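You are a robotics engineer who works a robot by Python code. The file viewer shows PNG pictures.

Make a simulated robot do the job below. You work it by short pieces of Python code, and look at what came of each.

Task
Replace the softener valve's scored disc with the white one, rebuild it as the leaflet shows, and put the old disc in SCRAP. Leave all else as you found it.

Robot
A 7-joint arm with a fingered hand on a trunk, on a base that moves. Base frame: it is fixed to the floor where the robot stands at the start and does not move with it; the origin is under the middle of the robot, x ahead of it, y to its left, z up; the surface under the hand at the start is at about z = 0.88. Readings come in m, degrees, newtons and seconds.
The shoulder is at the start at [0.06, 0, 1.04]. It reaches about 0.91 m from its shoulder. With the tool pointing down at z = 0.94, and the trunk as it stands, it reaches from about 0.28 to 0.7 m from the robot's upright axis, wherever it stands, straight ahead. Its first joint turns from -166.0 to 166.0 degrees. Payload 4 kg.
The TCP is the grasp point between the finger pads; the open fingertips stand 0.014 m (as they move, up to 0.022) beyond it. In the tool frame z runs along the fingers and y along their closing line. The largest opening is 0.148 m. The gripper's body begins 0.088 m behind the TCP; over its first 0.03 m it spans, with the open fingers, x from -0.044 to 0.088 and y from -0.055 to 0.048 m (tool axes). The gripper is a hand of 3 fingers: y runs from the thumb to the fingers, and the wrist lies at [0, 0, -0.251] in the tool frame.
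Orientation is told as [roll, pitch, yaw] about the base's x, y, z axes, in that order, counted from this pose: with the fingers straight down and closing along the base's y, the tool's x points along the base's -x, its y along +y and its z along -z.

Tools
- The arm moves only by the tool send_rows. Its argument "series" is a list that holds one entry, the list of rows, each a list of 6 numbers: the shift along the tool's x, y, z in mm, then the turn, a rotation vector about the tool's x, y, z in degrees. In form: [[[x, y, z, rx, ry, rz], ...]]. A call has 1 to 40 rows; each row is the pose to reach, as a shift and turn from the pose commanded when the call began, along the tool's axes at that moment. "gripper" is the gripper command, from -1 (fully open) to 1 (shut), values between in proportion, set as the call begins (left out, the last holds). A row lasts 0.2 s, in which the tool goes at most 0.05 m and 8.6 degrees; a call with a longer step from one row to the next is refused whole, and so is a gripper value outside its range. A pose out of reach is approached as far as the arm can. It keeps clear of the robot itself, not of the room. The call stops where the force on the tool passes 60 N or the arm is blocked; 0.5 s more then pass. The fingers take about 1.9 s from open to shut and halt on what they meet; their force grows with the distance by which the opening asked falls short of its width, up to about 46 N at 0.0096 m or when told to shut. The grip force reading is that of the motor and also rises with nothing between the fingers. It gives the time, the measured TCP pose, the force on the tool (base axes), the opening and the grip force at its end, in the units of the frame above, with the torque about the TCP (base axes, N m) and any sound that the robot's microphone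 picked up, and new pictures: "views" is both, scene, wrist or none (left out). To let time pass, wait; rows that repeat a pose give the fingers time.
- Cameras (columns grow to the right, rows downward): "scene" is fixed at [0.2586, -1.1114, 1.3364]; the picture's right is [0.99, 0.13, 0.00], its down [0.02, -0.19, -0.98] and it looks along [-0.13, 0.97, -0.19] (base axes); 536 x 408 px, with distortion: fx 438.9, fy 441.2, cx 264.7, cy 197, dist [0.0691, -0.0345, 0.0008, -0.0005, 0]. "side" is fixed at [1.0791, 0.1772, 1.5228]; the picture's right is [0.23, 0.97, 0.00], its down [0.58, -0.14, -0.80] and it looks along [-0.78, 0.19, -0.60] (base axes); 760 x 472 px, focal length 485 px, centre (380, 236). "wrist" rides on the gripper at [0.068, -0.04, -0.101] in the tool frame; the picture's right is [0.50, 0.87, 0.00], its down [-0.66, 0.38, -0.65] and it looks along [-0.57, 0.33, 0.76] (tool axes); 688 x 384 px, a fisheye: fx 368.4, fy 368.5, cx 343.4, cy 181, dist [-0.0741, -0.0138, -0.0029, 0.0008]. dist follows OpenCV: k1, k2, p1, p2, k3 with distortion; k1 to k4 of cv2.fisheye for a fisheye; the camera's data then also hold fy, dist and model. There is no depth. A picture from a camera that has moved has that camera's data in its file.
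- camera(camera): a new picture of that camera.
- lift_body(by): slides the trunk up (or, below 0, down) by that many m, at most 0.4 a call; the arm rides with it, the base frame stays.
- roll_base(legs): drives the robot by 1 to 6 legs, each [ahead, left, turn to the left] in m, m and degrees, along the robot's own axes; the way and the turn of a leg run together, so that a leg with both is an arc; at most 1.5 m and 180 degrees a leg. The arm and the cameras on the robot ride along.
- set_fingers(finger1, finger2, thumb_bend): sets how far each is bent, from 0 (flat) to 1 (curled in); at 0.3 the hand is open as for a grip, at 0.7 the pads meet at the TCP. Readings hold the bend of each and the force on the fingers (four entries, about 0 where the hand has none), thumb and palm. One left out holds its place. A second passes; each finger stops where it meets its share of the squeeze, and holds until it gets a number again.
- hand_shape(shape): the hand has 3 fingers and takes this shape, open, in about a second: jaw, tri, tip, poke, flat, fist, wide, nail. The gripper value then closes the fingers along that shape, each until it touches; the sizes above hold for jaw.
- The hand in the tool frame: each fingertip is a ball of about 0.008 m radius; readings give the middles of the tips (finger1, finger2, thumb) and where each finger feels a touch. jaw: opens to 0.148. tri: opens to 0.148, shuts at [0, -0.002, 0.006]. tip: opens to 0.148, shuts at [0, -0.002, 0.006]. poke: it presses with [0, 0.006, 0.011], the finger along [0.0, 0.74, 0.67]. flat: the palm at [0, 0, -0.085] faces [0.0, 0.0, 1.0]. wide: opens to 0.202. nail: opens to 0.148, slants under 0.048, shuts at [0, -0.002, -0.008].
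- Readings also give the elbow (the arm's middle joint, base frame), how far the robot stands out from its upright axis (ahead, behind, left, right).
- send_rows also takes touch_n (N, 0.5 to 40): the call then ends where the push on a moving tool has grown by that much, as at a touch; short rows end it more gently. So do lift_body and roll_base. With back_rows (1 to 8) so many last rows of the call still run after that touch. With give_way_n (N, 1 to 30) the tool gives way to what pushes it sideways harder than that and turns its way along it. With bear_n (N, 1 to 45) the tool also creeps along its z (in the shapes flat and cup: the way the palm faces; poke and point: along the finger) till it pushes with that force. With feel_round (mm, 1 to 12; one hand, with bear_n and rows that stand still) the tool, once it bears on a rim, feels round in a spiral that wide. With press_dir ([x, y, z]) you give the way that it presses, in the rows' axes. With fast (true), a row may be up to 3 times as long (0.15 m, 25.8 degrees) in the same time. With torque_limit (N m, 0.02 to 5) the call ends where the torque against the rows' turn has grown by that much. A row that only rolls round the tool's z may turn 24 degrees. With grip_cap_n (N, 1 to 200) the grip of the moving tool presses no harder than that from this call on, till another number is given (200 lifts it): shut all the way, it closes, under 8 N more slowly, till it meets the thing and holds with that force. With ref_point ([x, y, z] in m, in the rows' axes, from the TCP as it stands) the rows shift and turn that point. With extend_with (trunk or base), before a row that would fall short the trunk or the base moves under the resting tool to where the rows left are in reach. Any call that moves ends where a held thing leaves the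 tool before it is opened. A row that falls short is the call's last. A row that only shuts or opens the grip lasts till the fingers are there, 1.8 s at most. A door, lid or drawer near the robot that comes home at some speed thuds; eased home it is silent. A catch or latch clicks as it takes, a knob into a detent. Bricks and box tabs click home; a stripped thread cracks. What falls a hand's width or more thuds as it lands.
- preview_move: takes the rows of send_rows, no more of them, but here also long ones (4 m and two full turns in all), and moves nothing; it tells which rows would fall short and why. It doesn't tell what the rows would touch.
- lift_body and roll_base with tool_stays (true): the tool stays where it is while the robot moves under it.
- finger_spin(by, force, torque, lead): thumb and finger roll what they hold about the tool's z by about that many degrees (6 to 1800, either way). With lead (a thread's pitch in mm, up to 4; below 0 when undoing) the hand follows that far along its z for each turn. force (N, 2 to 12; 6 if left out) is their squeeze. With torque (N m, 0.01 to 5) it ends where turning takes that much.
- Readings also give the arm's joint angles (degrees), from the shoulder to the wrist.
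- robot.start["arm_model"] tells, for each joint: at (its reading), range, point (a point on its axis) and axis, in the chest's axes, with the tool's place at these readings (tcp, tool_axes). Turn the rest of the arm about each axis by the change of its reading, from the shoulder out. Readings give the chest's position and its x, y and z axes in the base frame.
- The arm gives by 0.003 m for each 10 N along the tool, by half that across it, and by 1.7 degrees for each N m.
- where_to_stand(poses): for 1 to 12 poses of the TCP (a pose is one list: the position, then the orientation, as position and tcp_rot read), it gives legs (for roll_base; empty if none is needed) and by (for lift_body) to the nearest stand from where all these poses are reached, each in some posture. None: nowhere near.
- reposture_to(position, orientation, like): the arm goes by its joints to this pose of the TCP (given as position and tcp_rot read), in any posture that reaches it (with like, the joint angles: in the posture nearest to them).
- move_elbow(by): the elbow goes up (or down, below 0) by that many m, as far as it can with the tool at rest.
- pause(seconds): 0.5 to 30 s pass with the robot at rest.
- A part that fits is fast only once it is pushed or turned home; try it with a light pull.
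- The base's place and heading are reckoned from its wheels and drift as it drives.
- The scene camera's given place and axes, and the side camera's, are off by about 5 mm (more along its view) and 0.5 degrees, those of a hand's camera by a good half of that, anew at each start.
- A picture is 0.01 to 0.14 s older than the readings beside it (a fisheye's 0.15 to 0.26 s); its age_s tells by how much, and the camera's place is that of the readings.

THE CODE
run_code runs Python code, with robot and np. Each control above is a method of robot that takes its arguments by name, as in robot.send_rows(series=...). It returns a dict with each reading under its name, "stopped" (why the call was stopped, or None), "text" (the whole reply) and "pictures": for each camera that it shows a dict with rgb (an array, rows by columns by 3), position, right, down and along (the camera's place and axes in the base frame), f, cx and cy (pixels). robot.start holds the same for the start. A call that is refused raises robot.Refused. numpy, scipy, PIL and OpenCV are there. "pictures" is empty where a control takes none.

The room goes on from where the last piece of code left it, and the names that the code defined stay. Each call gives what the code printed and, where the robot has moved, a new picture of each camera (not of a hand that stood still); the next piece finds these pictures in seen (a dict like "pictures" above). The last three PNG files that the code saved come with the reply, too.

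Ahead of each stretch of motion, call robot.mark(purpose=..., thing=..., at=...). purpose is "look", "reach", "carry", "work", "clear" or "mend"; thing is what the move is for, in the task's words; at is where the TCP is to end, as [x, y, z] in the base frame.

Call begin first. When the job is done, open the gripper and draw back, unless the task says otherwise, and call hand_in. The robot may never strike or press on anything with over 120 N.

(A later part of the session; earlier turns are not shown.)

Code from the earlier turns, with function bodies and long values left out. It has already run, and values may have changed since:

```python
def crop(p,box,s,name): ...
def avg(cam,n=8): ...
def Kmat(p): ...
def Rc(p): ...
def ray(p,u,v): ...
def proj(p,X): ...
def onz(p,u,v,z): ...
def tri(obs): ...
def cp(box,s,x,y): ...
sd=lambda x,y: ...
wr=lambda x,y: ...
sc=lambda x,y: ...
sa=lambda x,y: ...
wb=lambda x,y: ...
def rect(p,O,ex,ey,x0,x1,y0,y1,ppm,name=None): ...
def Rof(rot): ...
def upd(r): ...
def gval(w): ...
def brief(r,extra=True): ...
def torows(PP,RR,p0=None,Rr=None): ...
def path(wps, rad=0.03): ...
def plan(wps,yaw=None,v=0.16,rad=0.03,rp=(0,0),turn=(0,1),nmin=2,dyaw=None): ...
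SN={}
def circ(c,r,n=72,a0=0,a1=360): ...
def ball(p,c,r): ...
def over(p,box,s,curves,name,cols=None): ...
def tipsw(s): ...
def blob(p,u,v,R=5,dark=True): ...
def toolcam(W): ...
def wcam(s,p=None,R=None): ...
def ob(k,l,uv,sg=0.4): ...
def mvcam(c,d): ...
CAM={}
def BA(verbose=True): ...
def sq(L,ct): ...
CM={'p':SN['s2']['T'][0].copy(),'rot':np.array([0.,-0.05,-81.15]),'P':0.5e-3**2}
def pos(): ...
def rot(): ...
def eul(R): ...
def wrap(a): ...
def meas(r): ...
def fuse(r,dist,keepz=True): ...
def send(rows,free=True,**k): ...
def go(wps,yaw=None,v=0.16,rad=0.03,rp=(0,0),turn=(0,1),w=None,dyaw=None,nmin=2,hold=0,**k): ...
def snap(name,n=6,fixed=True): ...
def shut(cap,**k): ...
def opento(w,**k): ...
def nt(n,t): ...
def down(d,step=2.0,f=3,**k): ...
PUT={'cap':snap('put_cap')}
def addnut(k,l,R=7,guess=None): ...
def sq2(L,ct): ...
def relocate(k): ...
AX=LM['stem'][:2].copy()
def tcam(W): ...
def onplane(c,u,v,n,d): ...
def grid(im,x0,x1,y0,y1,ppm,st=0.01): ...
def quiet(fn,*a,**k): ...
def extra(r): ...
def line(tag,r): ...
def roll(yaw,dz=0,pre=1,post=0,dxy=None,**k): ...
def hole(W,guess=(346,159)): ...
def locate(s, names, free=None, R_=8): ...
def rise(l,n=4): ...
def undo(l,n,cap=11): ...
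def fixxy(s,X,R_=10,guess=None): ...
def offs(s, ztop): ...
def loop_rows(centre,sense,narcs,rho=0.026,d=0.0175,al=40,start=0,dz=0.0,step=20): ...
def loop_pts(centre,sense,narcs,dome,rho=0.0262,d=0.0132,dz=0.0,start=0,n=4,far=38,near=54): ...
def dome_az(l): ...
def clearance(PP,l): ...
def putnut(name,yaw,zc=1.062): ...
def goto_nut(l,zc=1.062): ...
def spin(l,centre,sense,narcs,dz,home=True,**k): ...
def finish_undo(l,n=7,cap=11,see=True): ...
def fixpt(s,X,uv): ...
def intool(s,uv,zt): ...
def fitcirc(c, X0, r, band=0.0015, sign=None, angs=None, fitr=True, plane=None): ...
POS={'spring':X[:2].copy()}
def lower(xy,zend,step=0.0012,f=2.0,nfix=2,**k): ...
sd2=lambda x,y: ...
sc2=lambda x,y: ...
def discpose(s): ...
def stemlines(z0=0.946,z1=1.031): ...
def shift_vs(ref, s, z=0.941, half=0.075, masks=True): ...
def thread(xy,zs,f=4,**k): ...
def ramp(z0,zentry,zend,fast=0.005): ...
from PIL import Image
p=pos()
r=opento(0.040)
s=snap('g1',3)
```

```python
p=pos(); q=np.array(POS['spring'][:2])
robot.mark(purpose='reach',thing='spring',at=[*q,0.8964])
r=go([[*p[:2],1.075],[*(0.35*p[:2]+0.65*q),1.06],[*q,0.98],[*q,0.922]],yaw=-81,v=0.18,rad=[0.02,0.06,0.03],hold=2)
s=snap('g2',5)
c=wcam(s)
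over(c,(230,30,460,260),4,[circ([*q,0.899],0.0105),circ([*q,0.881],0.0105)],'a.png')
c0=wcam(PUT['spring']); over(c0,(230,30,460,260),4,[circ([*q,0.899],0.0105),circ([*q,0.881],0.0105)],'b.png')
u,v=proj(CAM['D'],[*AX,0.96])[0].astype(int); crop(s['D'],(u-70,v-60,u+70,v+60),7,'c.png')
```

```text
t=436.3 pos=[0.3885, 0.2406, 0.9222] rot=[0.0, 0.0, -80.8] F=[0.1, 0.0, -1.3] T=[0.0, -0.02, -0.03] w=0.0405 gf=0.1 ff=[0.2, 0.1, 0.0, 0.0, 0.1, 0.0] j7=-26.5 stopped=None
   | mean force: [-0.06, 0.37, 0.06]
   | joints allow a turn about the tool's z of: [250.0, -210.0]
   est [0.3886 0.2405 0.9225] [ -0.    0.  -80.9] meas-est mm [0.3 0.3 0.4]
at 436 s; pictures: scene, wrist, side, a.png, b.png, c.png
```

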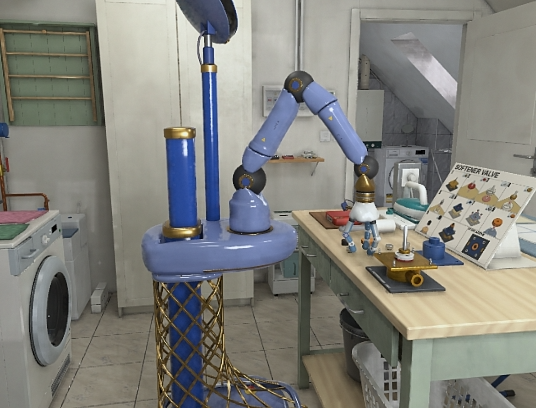

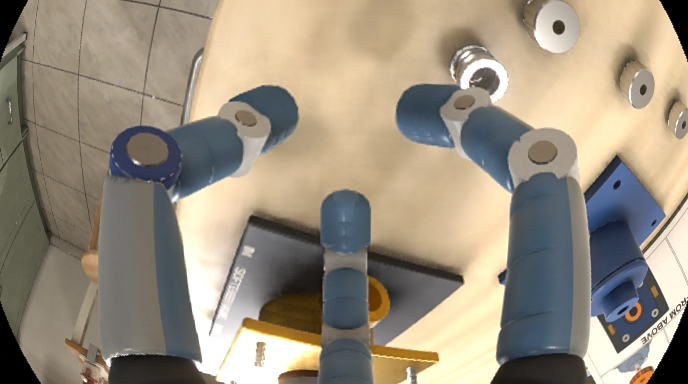

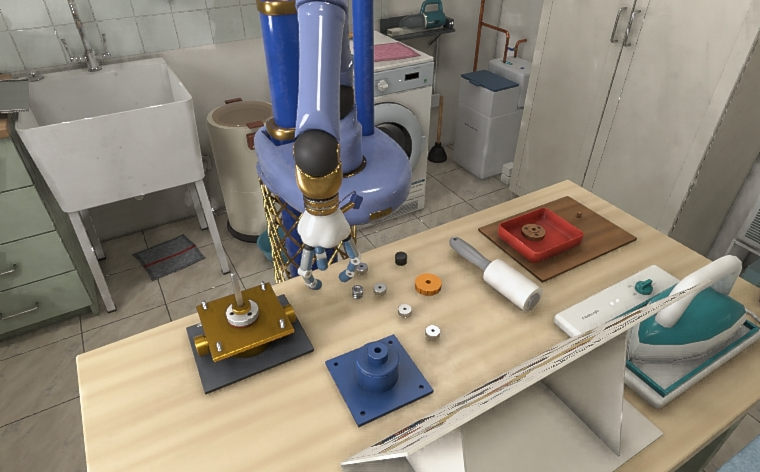

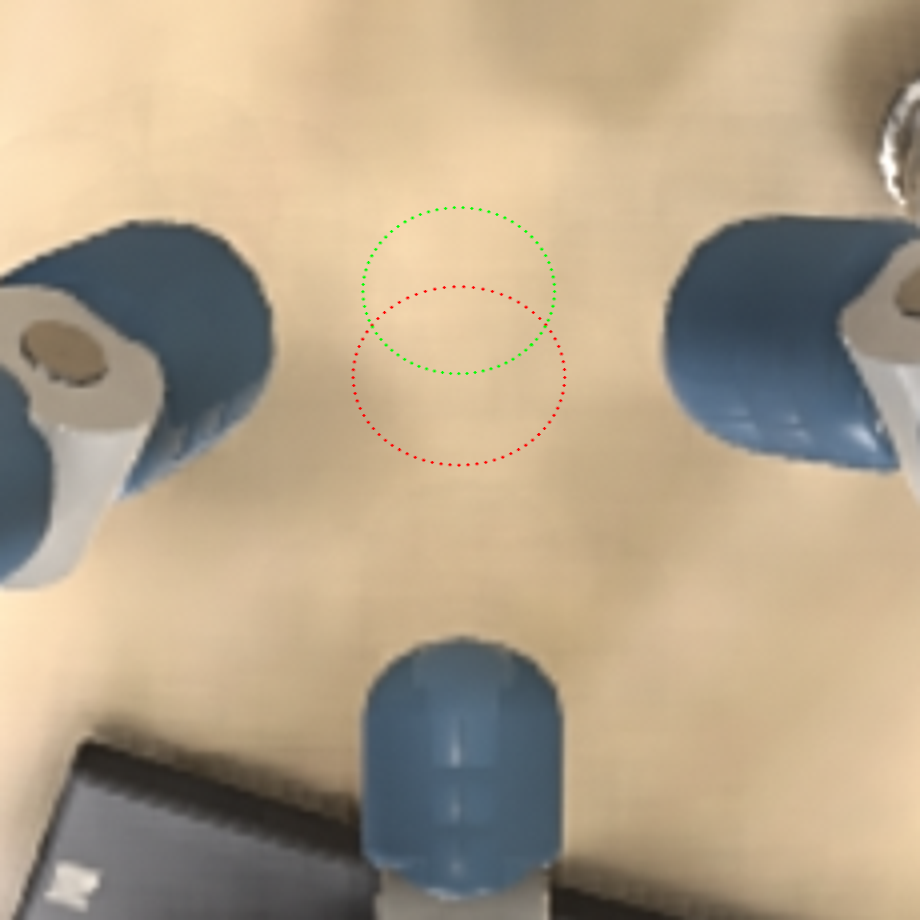

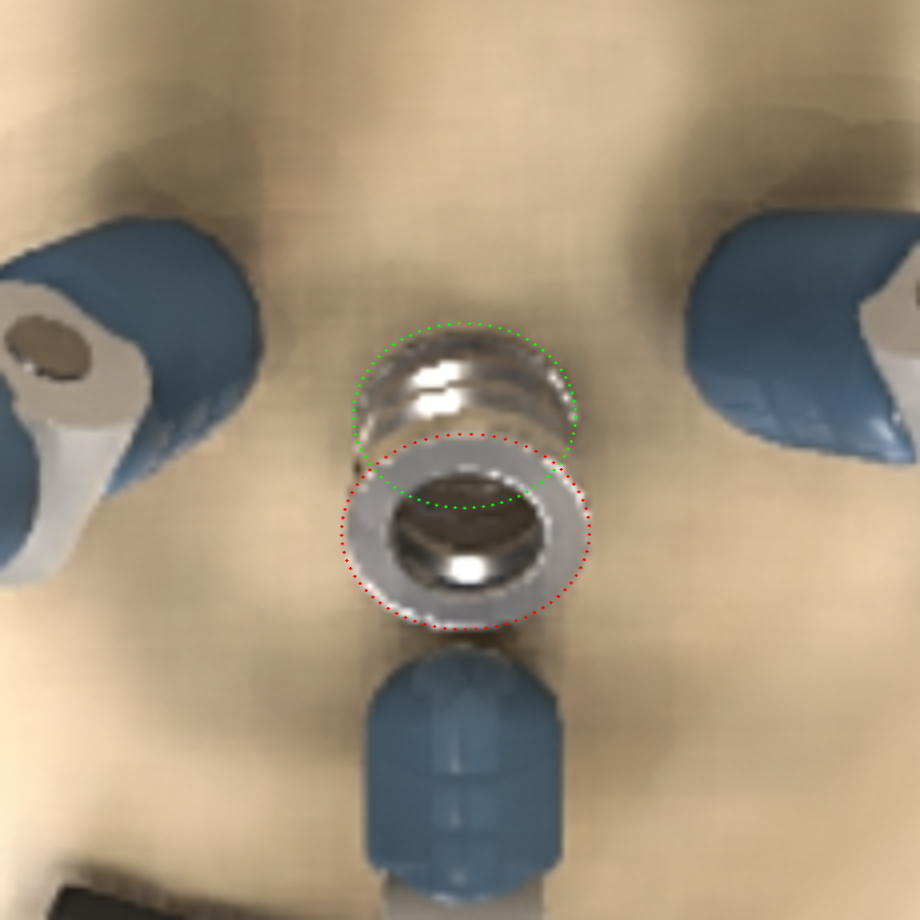

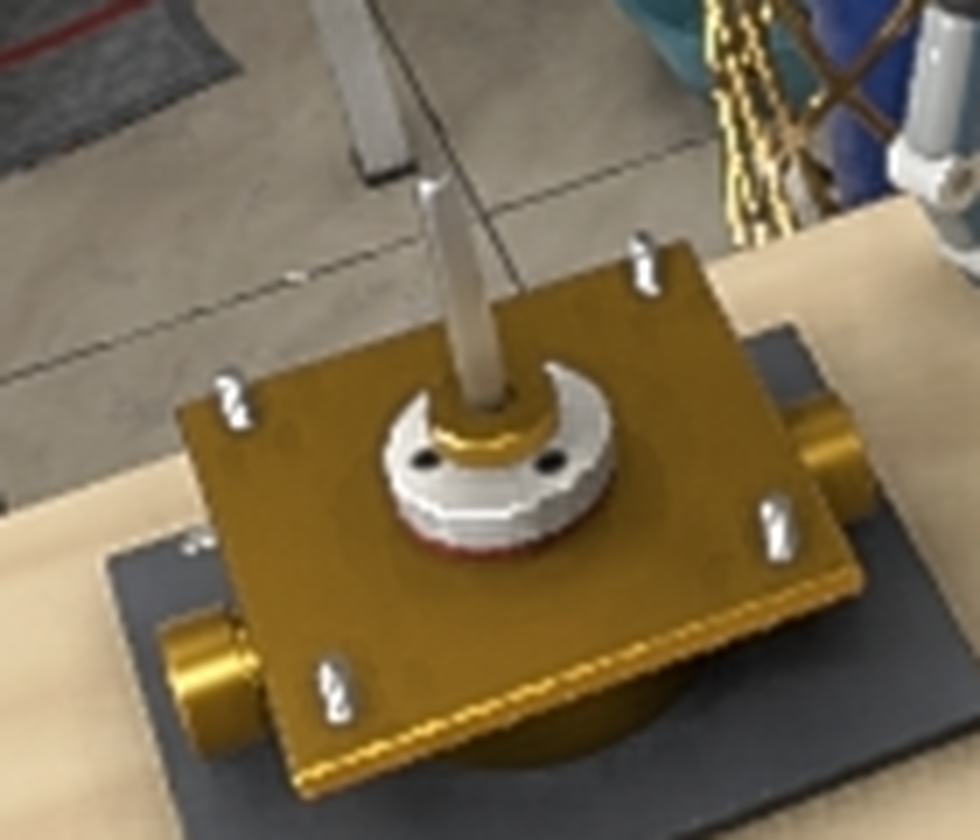

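```python
s=SN['g2']; c=wcam(s)
print(s['r']['text'])
crop(s['W'],(420,10,560,130),7,'a.png')
A=SN['g1']['D']['rgb']; B=s['D']['rgb']
im=np.vstack([A[240:350,300:460],B[240:350,300:460]]); Image.fromarray(im).resize((160*6,220*6),Image.LANCZOS).save('b.png')
print(onz(c,487,79,0.899), onz(CAM['D'],357,288,0.899))
```

```text
time: 436.3
position: [0.3885, 0.2406, 0.9222]
tcp_rot: [0.0, 0.0, -80.8]
ft_force: [0.1, 0.0, -1.3]
mean force: [-0.06, 0.37, 0.06]
ft_torque: [0.0, -0.02, -0.03]
grip_width: 0.0405
grasp_force: 0.1
shape: tip
bend: [0.59, 0.59, 0.59]
finger forces: [0.2, 0.1, 0.0, 0.0, 0.1, 0.0]
fingertips: [[0.0245, 0.014, 0.0061], [-0.025, 0.0141, 0.0062], [0.0005, -0.0291, 0.006]]
joint angles: [19.4, 22.8, -9.1, 122.0, 6.3, 35.6, -26.5]
elbow: [0.1776, 0.3037, 1.4138]
joints allow a turn about the tool's z of: [250.0, -210.0]
trunk travel left (down, up): [-0.553, 0.037]
robot x, y, heading: [-0.0392, 0.3038, 15.8]
stands out: [0.455, 0.306, 0.342, 0.308]
chest position: [-0.0407, 0.3018, 1.1187]
chest axes: [[0.963, 0.2696, 0.0], [-0.2696, 0.963, 0.0], [0.0, 0.0, 1.0]]
[0.4168475  0.29300551 0.899     ] [0.41802522 0.29182384 0.899     ]
at 436 s; pictures: a.png, b.png
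```

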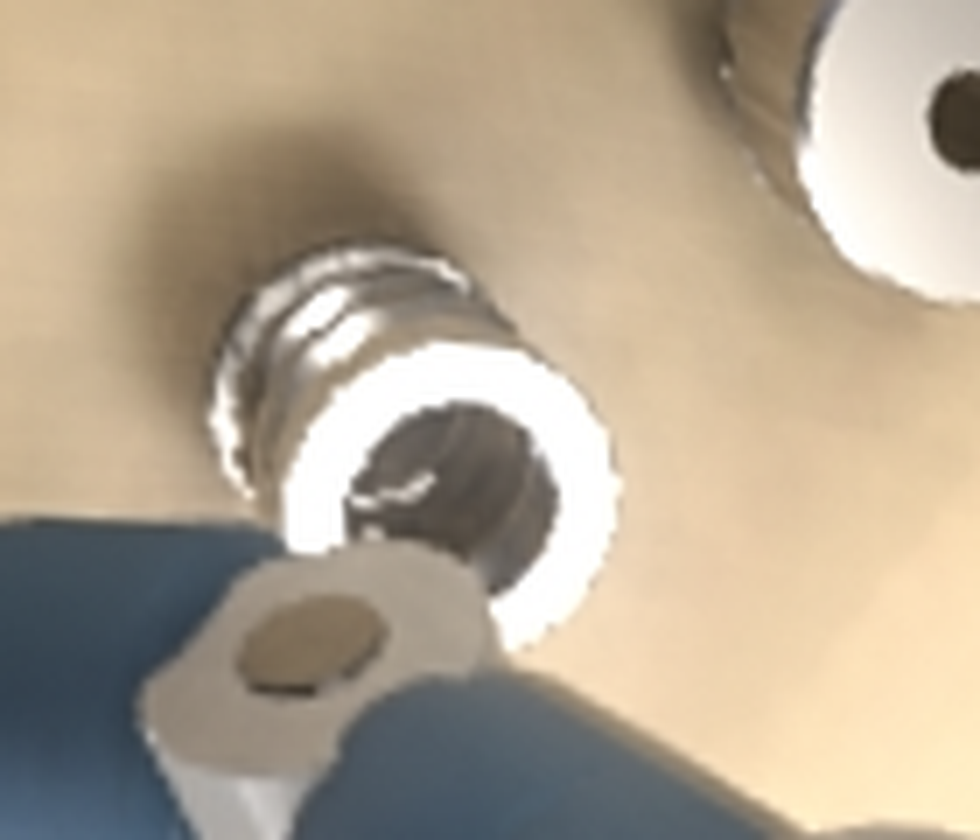

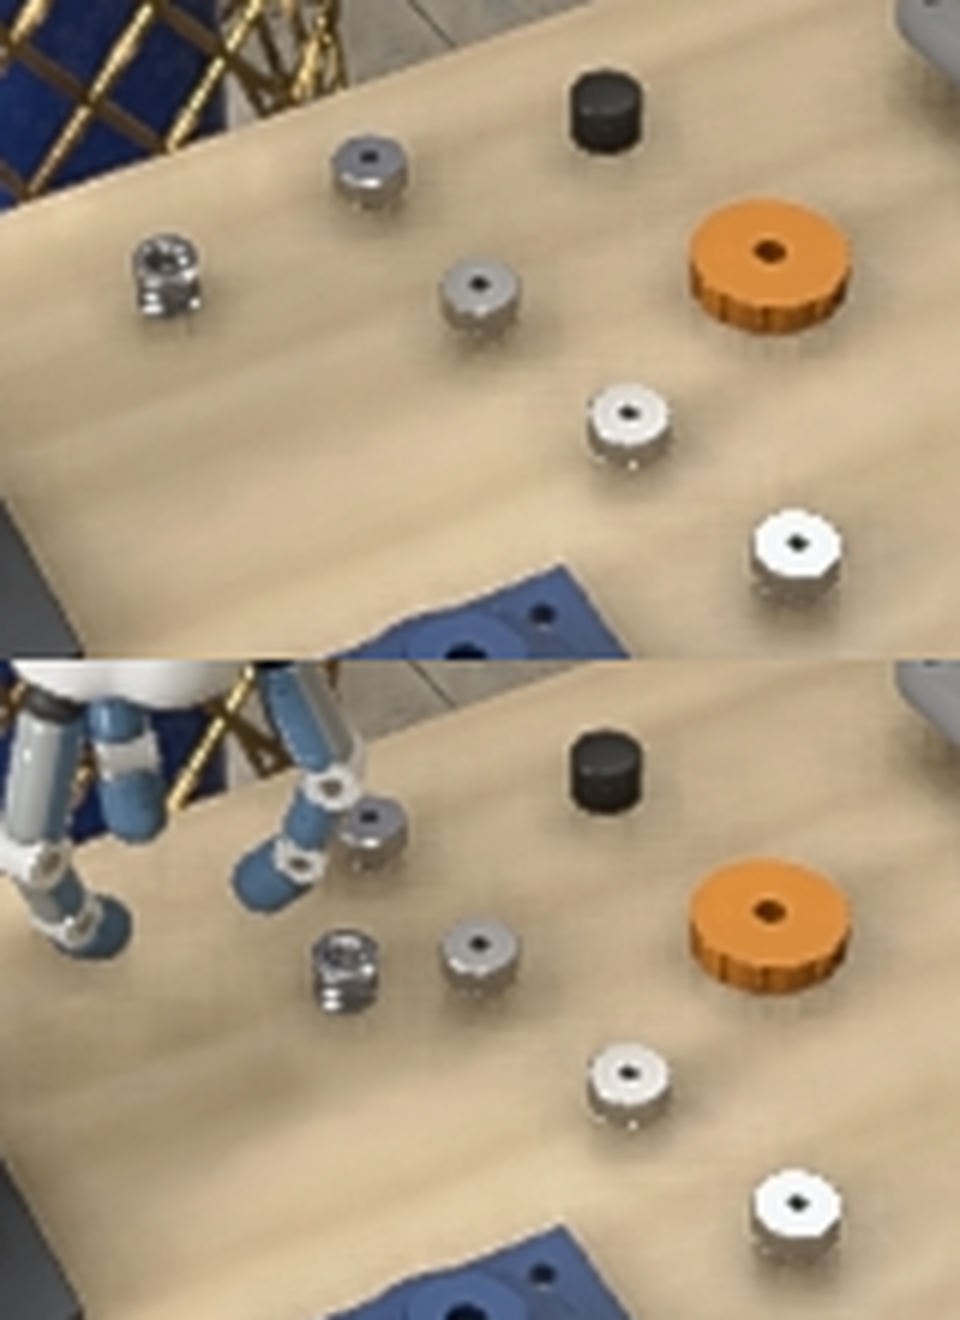

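```python
X,rr,n=fitcirc(c,[*onz(c,484.5,81,0.899)],0.0105,angs=np.arange(-60,200,6)); print(X,rr,n)
over(c,(420,10,560,130),7,[circ(X,rr),circ([*X[:2],0.881],0.0105)],'a.png')
q=X[:2].copy(); POS['spring']=q.copy()
robot.mark(purpose='reach',thing='spring',at=[*q,0.8964])
p=pos()
r=go([[*(p[:2]*0.5+q*0.5),0.928],[*q,0.922]],yaw=-116,v=0.1,rad=0.02,w=0.036,hold=2)
s=snap('g3',5); c=wcam(s)
over(c,(230,30,460,260),4,[circ([*q,0.899],0.0105),circ([*q,0.881],0.0105)],'b.png')
```

```text
[0.41718925 0.29088789 0.899     ] 0.010634720157860798 43
t=438.0 pos=[0.4167, 0.2917, 0.9202] rot=[0.2, 0.1, -116.2] F=[0.8, 0.3, -0.5] T=[-0.02, 0.01, 0.01] w=0.0355 gf=0.1 ff=[0.0, 0.1, 0.0, 0.0, 0.0, 0.0] j7=12.1 stopped=None
   | mean force: [-0.11, 0.15, -0.14]
   | joints allow a turn about the tool's z of: [200.0, -250.0]
   est [0.4171 0.2911 0.9218] [ 1.000e-01  0.000e+00 -1.161e+02] meas-est mm [-0.1  0.3 -0.3]
at 438 s; pictures: scene, wrist, side, a.png, b.png
```

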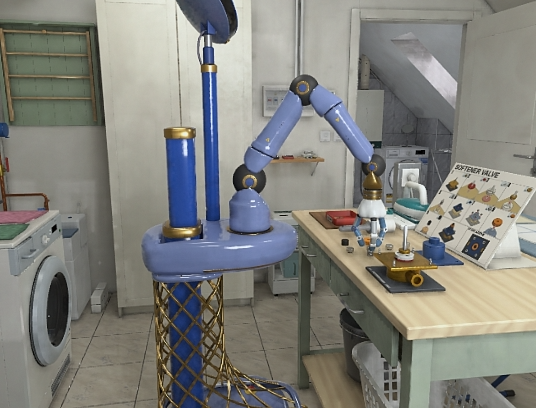

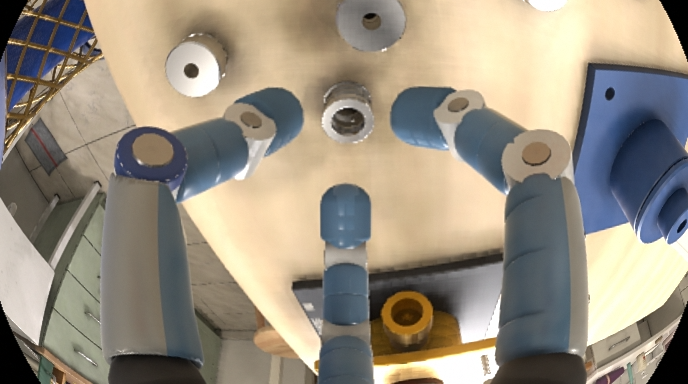

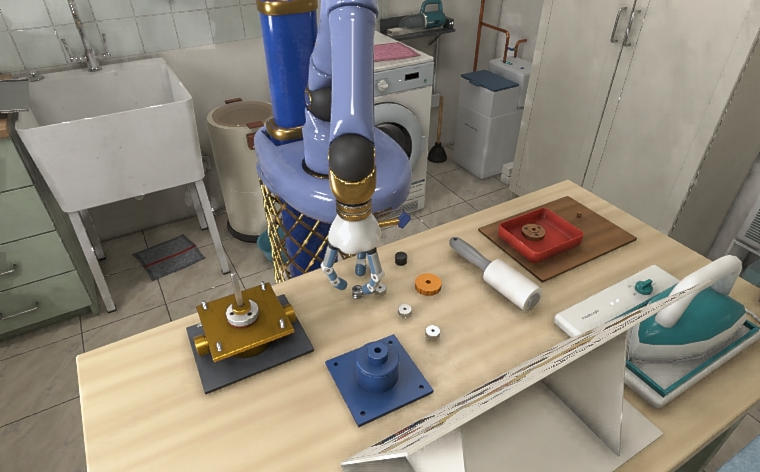

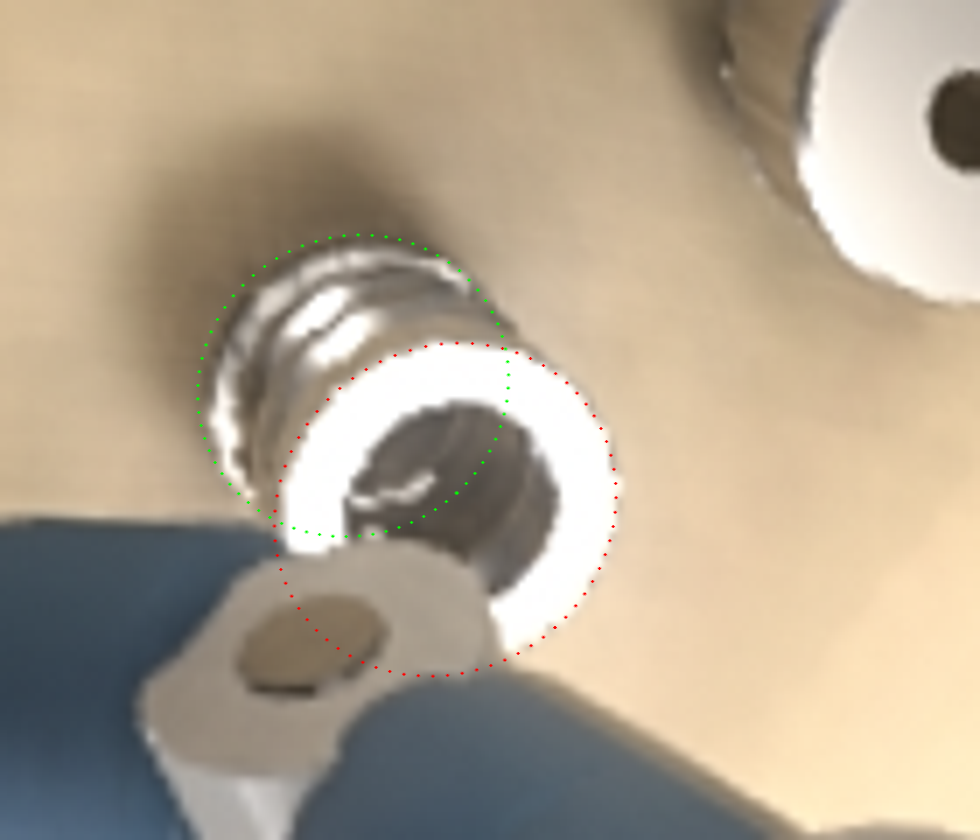

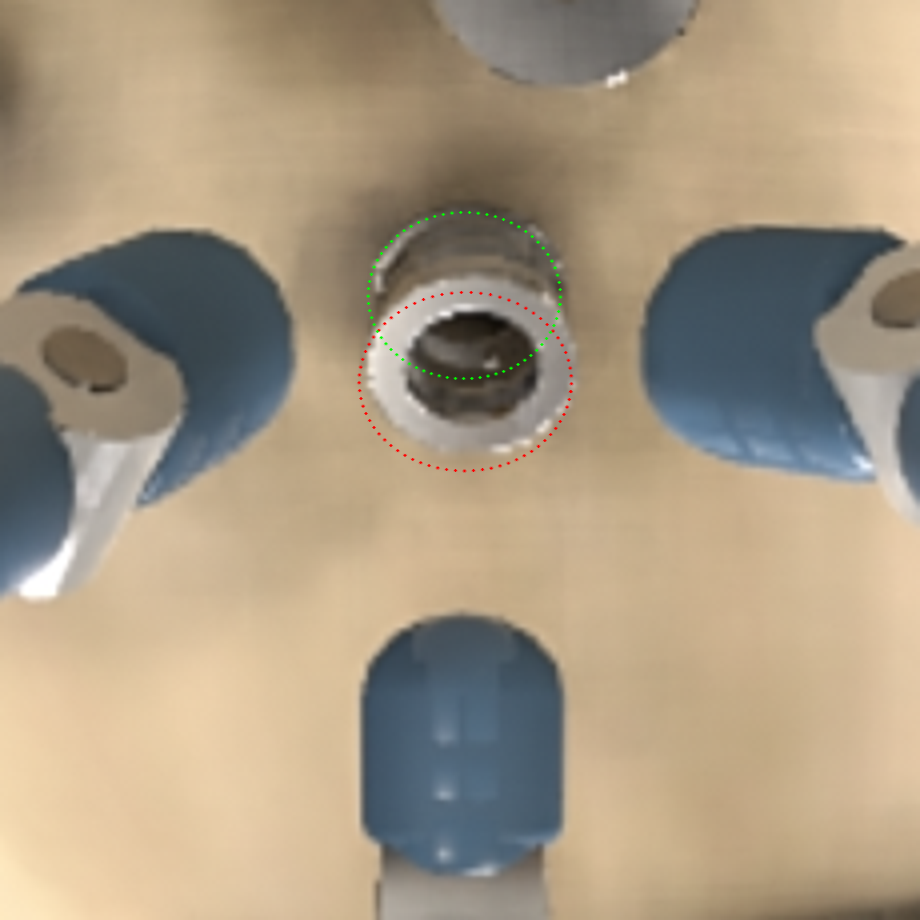

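```python
X,rr,n=fitcirc(c,[*onz(c,348,120.5,0.899)],0.0105); print(X,rr,n)
X2,rr2,n=fitcirc(c,X,0.0065); print(X2,rr2,n)
q=(X[:2]+X2[:2])/2
r=go([[*q,0.915],[*q,0.8985]],v=0.06,rad=0.004,hold=1)
r=shut(8)
s=snap('g4',5)
crop(s['W'],(230,30,460,260),4,'a.png'); crop(SN['p2']['W'],(230,30,460,260),4,'b.png')
print(SN['p2']['pos'],SN['p3']['pos'])
```

```text
[0.41763287 0.293089   0.899     ] 0.010088145960067062 60
[0.41775172 0.29277553 0.899     ] 0.006488861511469752 60
t=438.8 pos=[0.4169, 0.2931, 0.8983] rot=[0.2, 0.0, -116.2] F=[0.8, -0.6, -0.2] T=[0.0, 0.01, 0.01] w=0.0355 gf=0.0 ff=[0.1, 0.0, 0.1, 0.0, 0.0, 0.0] j7=11.1 stopped=None
   | joints allow a turn about the tool's z of: [200.0, -250.0]
   est [0.4179 0.2929 0.8986] [ 1.000e-01  0.000e+00 -1.161e+02] meas-est mm [ 0.4 -0.1  0.1]
t=440.1 pos=[0.4168, 0.293, 0.8987] rot=[0.2, 0.1, -116.2] F=[0.2, -0.7, -0.7] T=[0.01, 0.03, 0.0] w=0.0169 gf=7.9 ff=[6.7, 6.3, 0.1, 0.0, 6.2, 0.0] j7=11.1 stopped=None
   | mean force: [-0.05, -0.11, 0.11]
   | touch: [[0.0091, 0.0058, 0.0044], [-0.0081, 0.0056, 0.0065], [0.0012, -0.0097, 0.0062]]
   | joints allow a turn about the tool's z of: [200.0, -250.0]
   est [0.4179 0.2929 0.8986] [ 1.000e-01  0.000e+00 -1.161e+02] meas-est mm [ 0.3 -0.2  0.5]
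[0.48519888 0.08864803 0.98385124] [0.48527585 0.08839384 1.06195334]
at 440 s; pictures: scene, wrist, side, a.png, b.png
```

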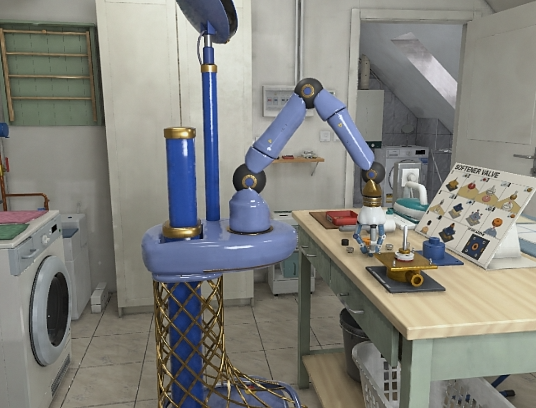

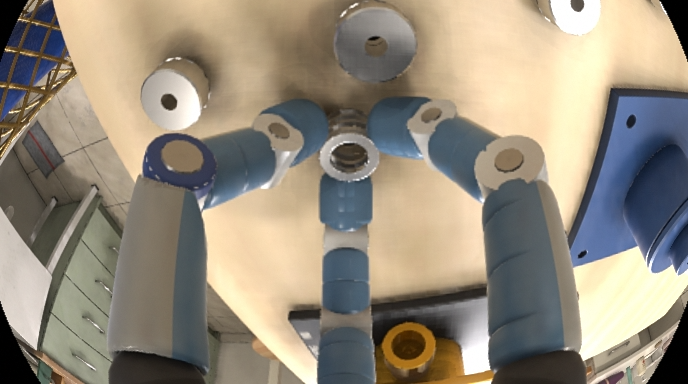

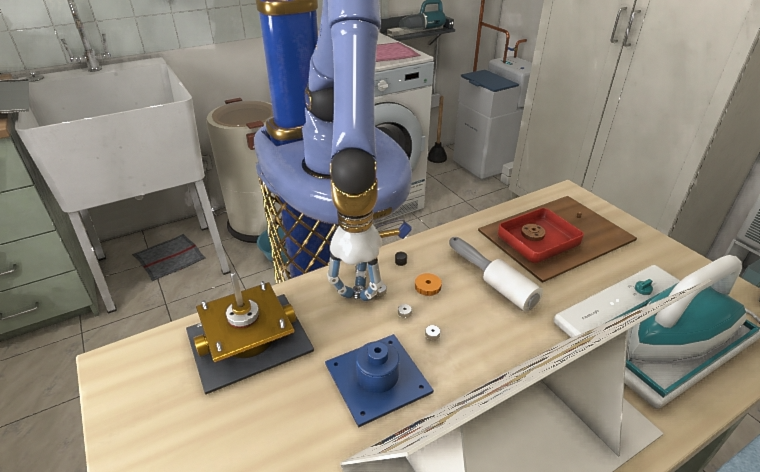

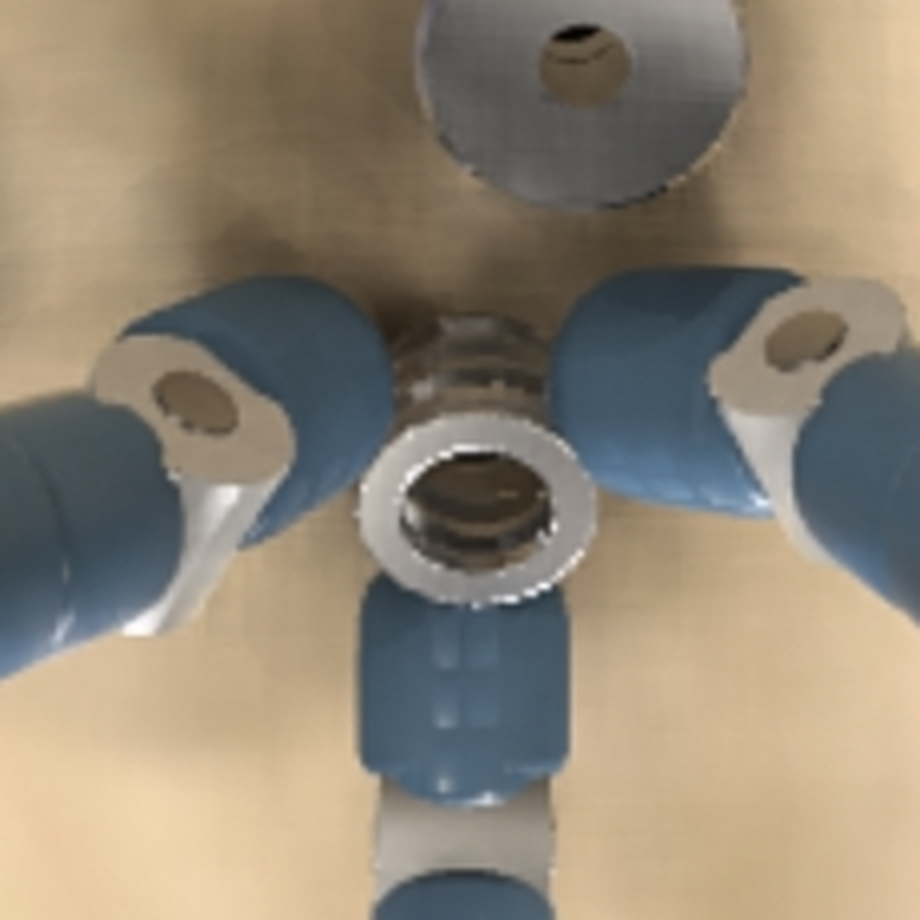

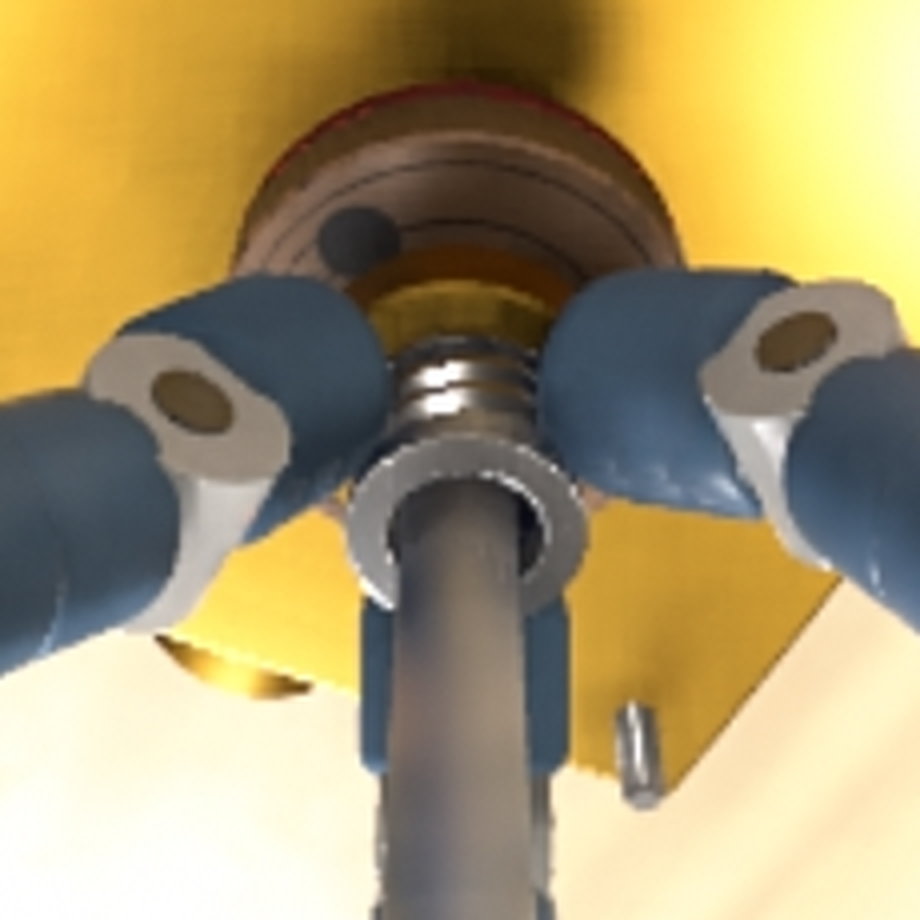

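```python
p=pos()
robot.mark(purpose='carry',thing='spring',at=[*AX,0.985])
r=go([[*p[:2],0.99],[*(0.55*p[:2]+0.45*AX),1.07],[*AX,1.072],[*AX,1.062]],yaw=-81,v=0.18,rad=[0.04,0.06,0.008],turn=(0.15,0.85),hold=2)
s=snap('g5',6)
print(shift_vs(SN['p3'],s), shift_vs(SN['q6'],s))
for nm in ('p3','g4','g5'):
    t=tcam(SN[nm]['W']); X0=intool(SN[nm],(349,158),-0.0005)
    print(nm,fitcirc(t,X0,0.0105)[:2],fitcirc(t,X0,0.0065)[:2])
crop(s['W'],(230,30,460,260),4,'a.png'); crop(SN['p3']['W'],(230,30,460,260),4,'b.png')
```

```text
t=443.6 pos=[0.4839, 0.0884, 1.0615] rot=[0.0, 0.2, -81.0] F=[0.5, 0.8, -0.1] T=[-0.02, -0.01, 0.01] w=0.0162 gf=7.8 ff=[7.2, 6.5, 0.1, 0.1, 6.4, 0.1] j7=-41.5 stopped=None
   | mean force: [-0.2, 0.11, -0.28]
   | touch: [[0.0096, 0.0057, 0.0059], [-0.0076, 0.0049, 0.0062], [0.0006, -0.0106, 0.0057]]
   | joints allow a turn about the tool's z of: [240.0, -170.0]
   est [0.4844 0.0884 1.0619] [ -0.    0.1 -81. ] meas-est mm [-0.4  0.  -0.1]
[[-0.67  0.    0.99]
 [ 0.    0.67  0.99]] [[-1.67 -0.67  0.96]
 [ 1.   -0.67  0.99]]
p3 (array([ 0.00185096,  0.00051483, -0.0005    ]), np.float64(0.009592078224988)) (array([ 0.00183063, -0.00056687, -0.0005    ]), np.float64(0.0062688973734225766))
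g4 (array([ 0.00170547,  0.00022983, -0.0005    ]), np.float64(0.01030485005142337)) (array([ 1.61621589e-03,  9.84115402e-05, -5.00000000e-04]), np.float64(0.006436145990724036))
g5 (array([ 0.00193884,  0.00069346, -0.0005    ]), np.float64(0.010403525849304925)) (array([ 0.00152   ,  0.00076108, -0.0005    ]), np.float64(0.006521381093361491))
at 444 s; pictures: scene, wrist, side, a.png, b.png
```

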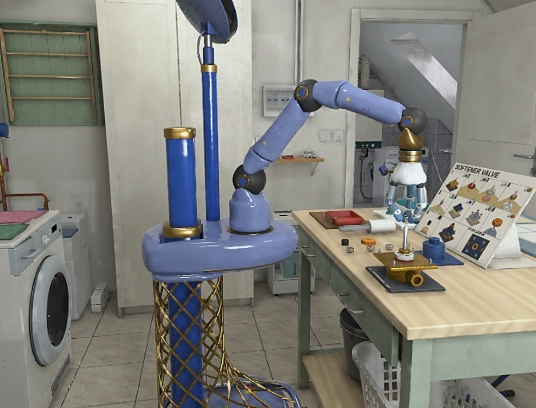

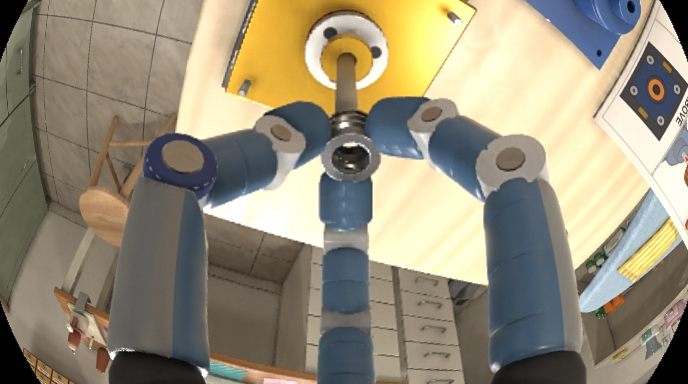

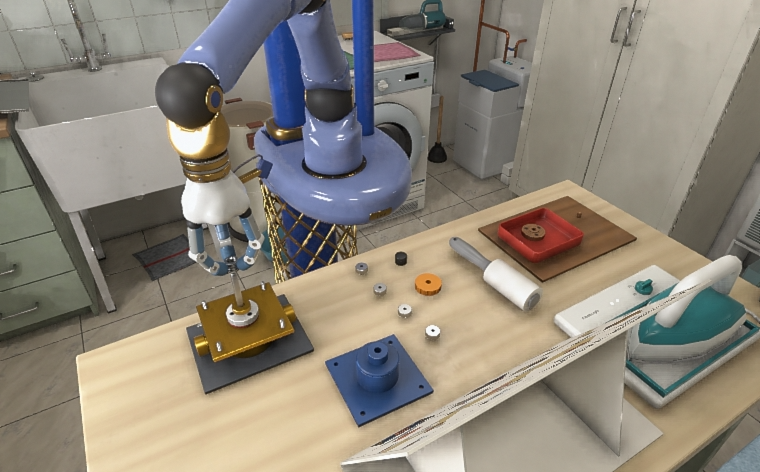

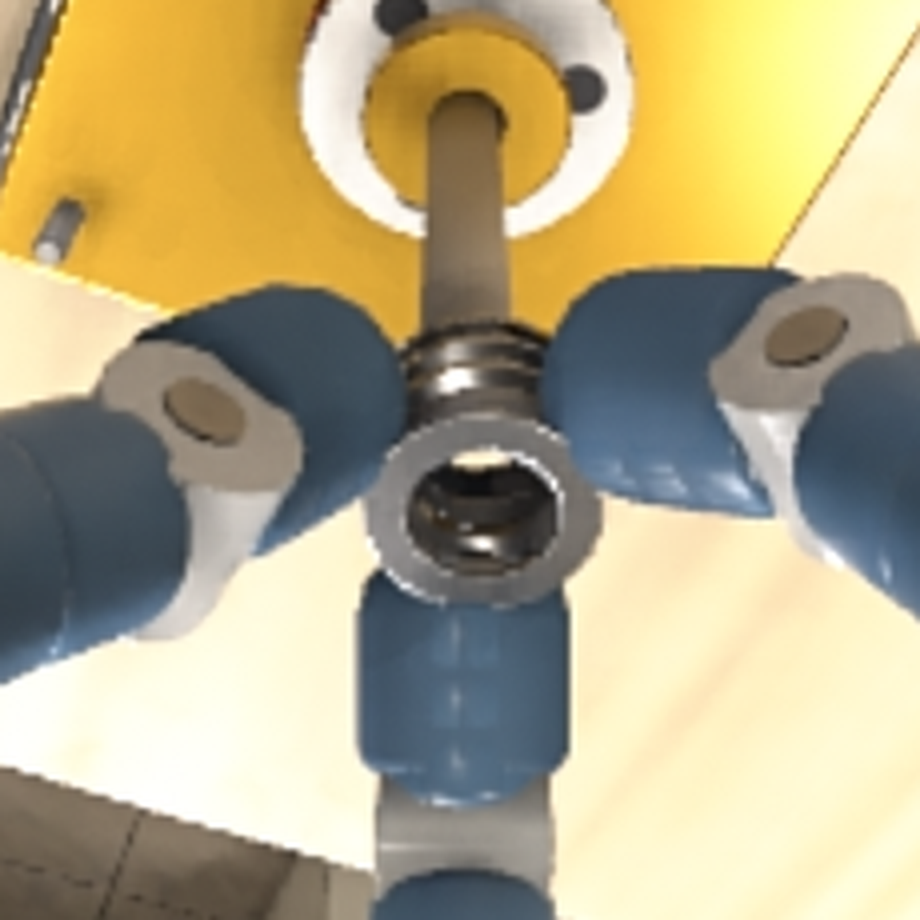

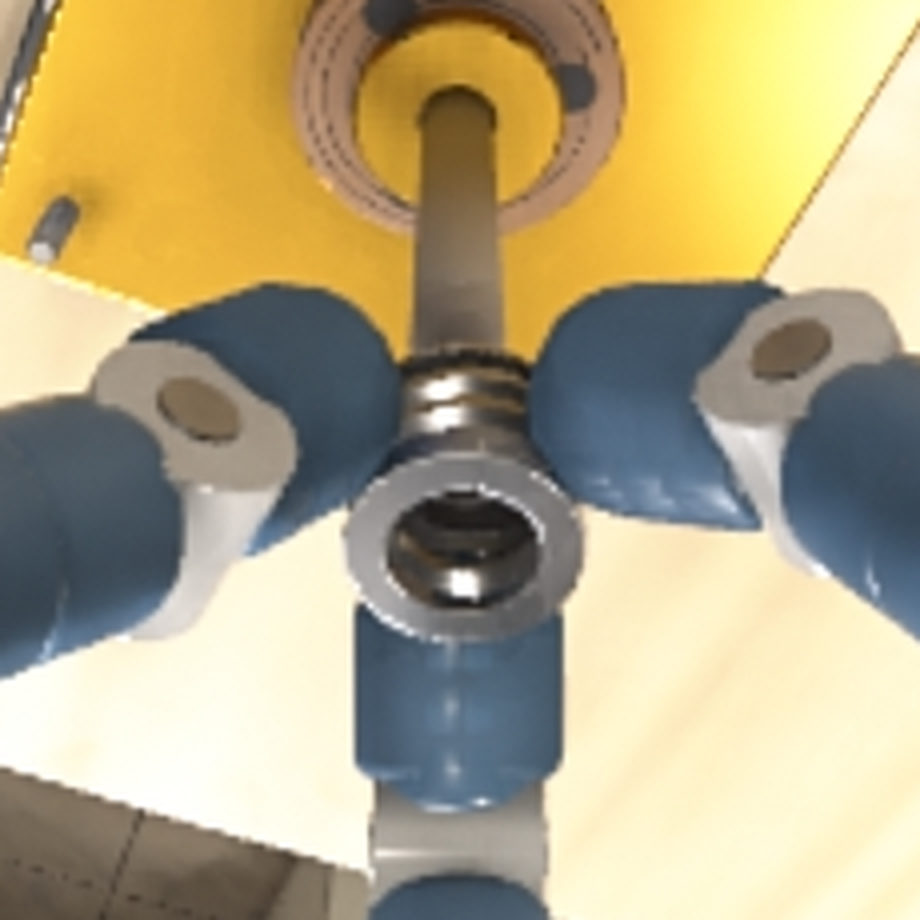

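```python
CM['p'][:2]+=[0.0003,-0.0001]
t=tcam(s['W']); X0=intool(s,(350.5,157.5),0.0005); a=fitcirc(t,X0,0.0105)[0]; b=fitcirc(t,X0,0.0065)[0]; o=(Rof(rot())@((a+b)/2))[:2]; print(a,b,o)
xy=AX-o
zs=ramp(1.062,1.054,0.982); print(len(zs))
r=thread(xy,zs,f=3)
s=snap('g6',4); crop(s['W'],(230,30,460,260),4,'a.png')
u,v=proj(CAM['S'],[*AX,0.98])[0].astype(int); crop(s['S'],(u-40,v-40,u+40,v+40),10,'b.png')
```

```text
[0.00096446 0.00089683 0.0005    ] [0.00085662 0.00115515 0.0005    ] [0.00087083 0.00106035]
24
t=448.8 pos=[0.4843, 0.0863, 0.9847] rot=[0.0, 0.2, -81.0] F=[0.2, 0.3, 1.5] T=[-0.01, 0.01, 0.01] w=0.0162 gf=8.1 ff=[8.5, 7.0, 0.0, 0.0, 6.8, 0.0] j7=-42.7 stopped=stopped in row 23: the force on the tool changed by as much as was asked; the commanded pose now lies on the row's line, as far along as the tool got
   | touch: [[0.0098, 0.0058, 0.0049], [-0.0085, 0.0054, 0.0065], [0.0011, -0.0082, 0.0047]]
   | joints allow a turn about the tool's z of: [240.0, -170.0]
   | stopped in row 23: the force on the tool changed by as much as was asked; the commanded pose now lies on the row's line, as far along as the tool got
   est [0.4852 0.0872 0.9852] [ -0.    0.1 -81. ] meas-est mm [0. 0. 0.]
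at 449 s; pictures: scene, wrist, side, a.png, b.png
```

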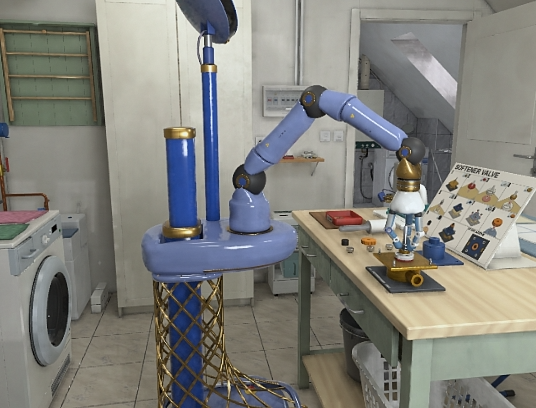

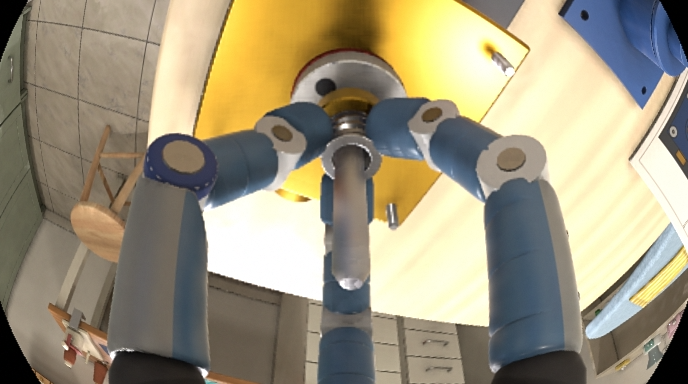

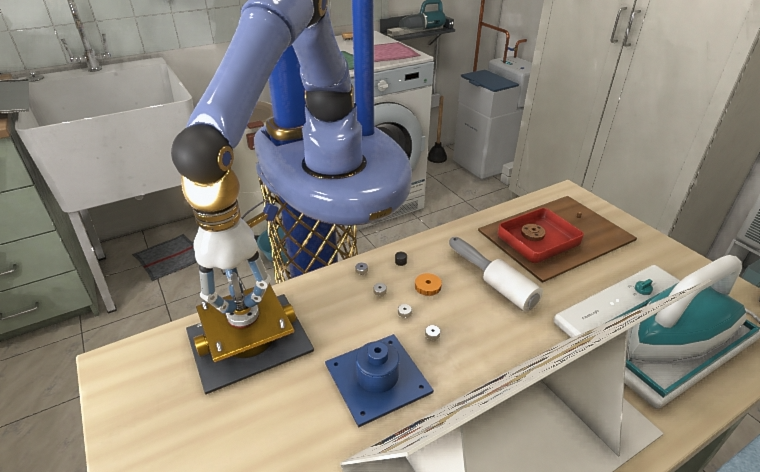

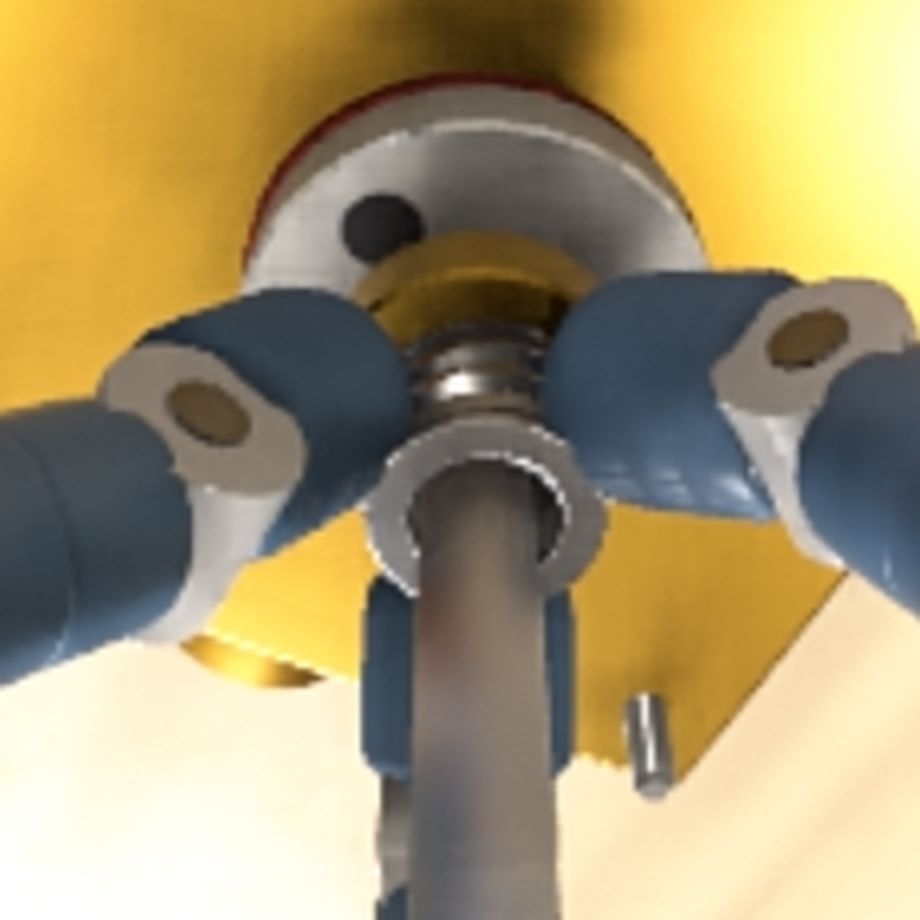

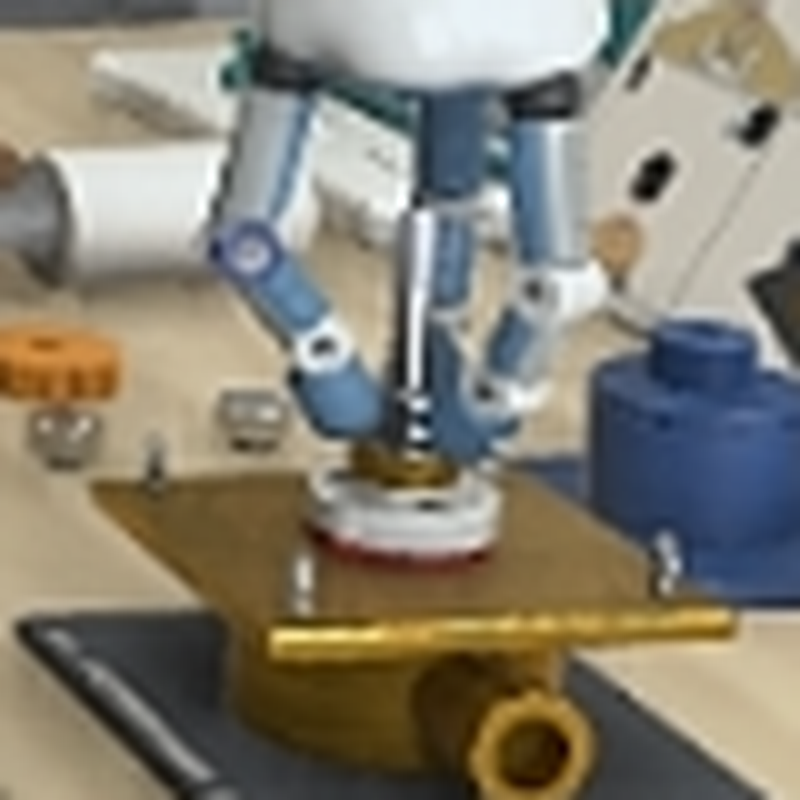

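```python
p=pos()
robot.mark(purpose='clear',thing='spring',at=[p[0],p[1],1.066])
r=opento(0.040)
q=PUT['cover']['pos'][:2].copy()
robot.mark(purpose='reach',thing='cover',at=[*q,0.9215])
r=go([[*p[:2],1.078],[*(0.3*p[:2]+0.7*q),1.06],[*q,1.01],[*q,0.972]],yaw=-81,v=0.18,rad=[0.02,0.06,0.02],w=0.084,hold=2)
s=snap('g7',5); c=wcam(s)
print(r['grip_width'])
over(c,(130,0,560,300),2.5,[circ([*q,0.933],0.032),circ([*q,0.948],0.016)],'a.png')
over(wcam(PUT['cover']),(130,0,560,384),2.5,[circ([*q,0.933],0.032),circ([*q,0.948],0.016)],'b.png')
u,v=proj(CAM['D'],[*AX,0.96])[0].astype(int); crop(s['D'],(u-70,v-60,u+70,v+60),7,'c.png')
```

```text
t=450.2 pos=[0.4843, 0.0864, 0.9844] rot=[0.0, 0.2, -81.0] F=[-0.6, 0.5, 0.6] T=[0.05, -0.02, -0.01] w=0.0403 gf=0.2 ff=[0.0, 0.0, 0.0, 0.1, 0.0, 0.0] j7=-42.7 stopped=None
   | mean force: [0.14, 0.09, 0.72]
   | joints allow a turn about the tool's z of: [240.0, -170.0]
   est [0.4844 0.0873 0.9852] [ -0.    0.1 -81. ] meas-est mm [ 0.9 -0.1 -0.3]
t=453.5 pos=[0.609, 0.2832, 0.9712] rot=[0.0, 0.3, -81.0] F=[0.0, -0.2, 1.2] T=[0.0, 0.04, -0.02] w=0.0836 gf=0.1 ff=[0.0, 0.1, 0.1, 0.0, 0.1, 0.0] j7=-17.4 stopped=None
   | mean force: [0.17, 0.31, 0.05]
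   | joints allow a turn about the tool's z of: [210.0, -170.0]
   est [0.6096 0.2839 0.9718] [ -0.    0.1 -81. ] meas-est mm [-0.  -0.3 -0.1]
0.0836
at 454 s; pictures: scene, wrist, side, a.png, b.png, c.png
```

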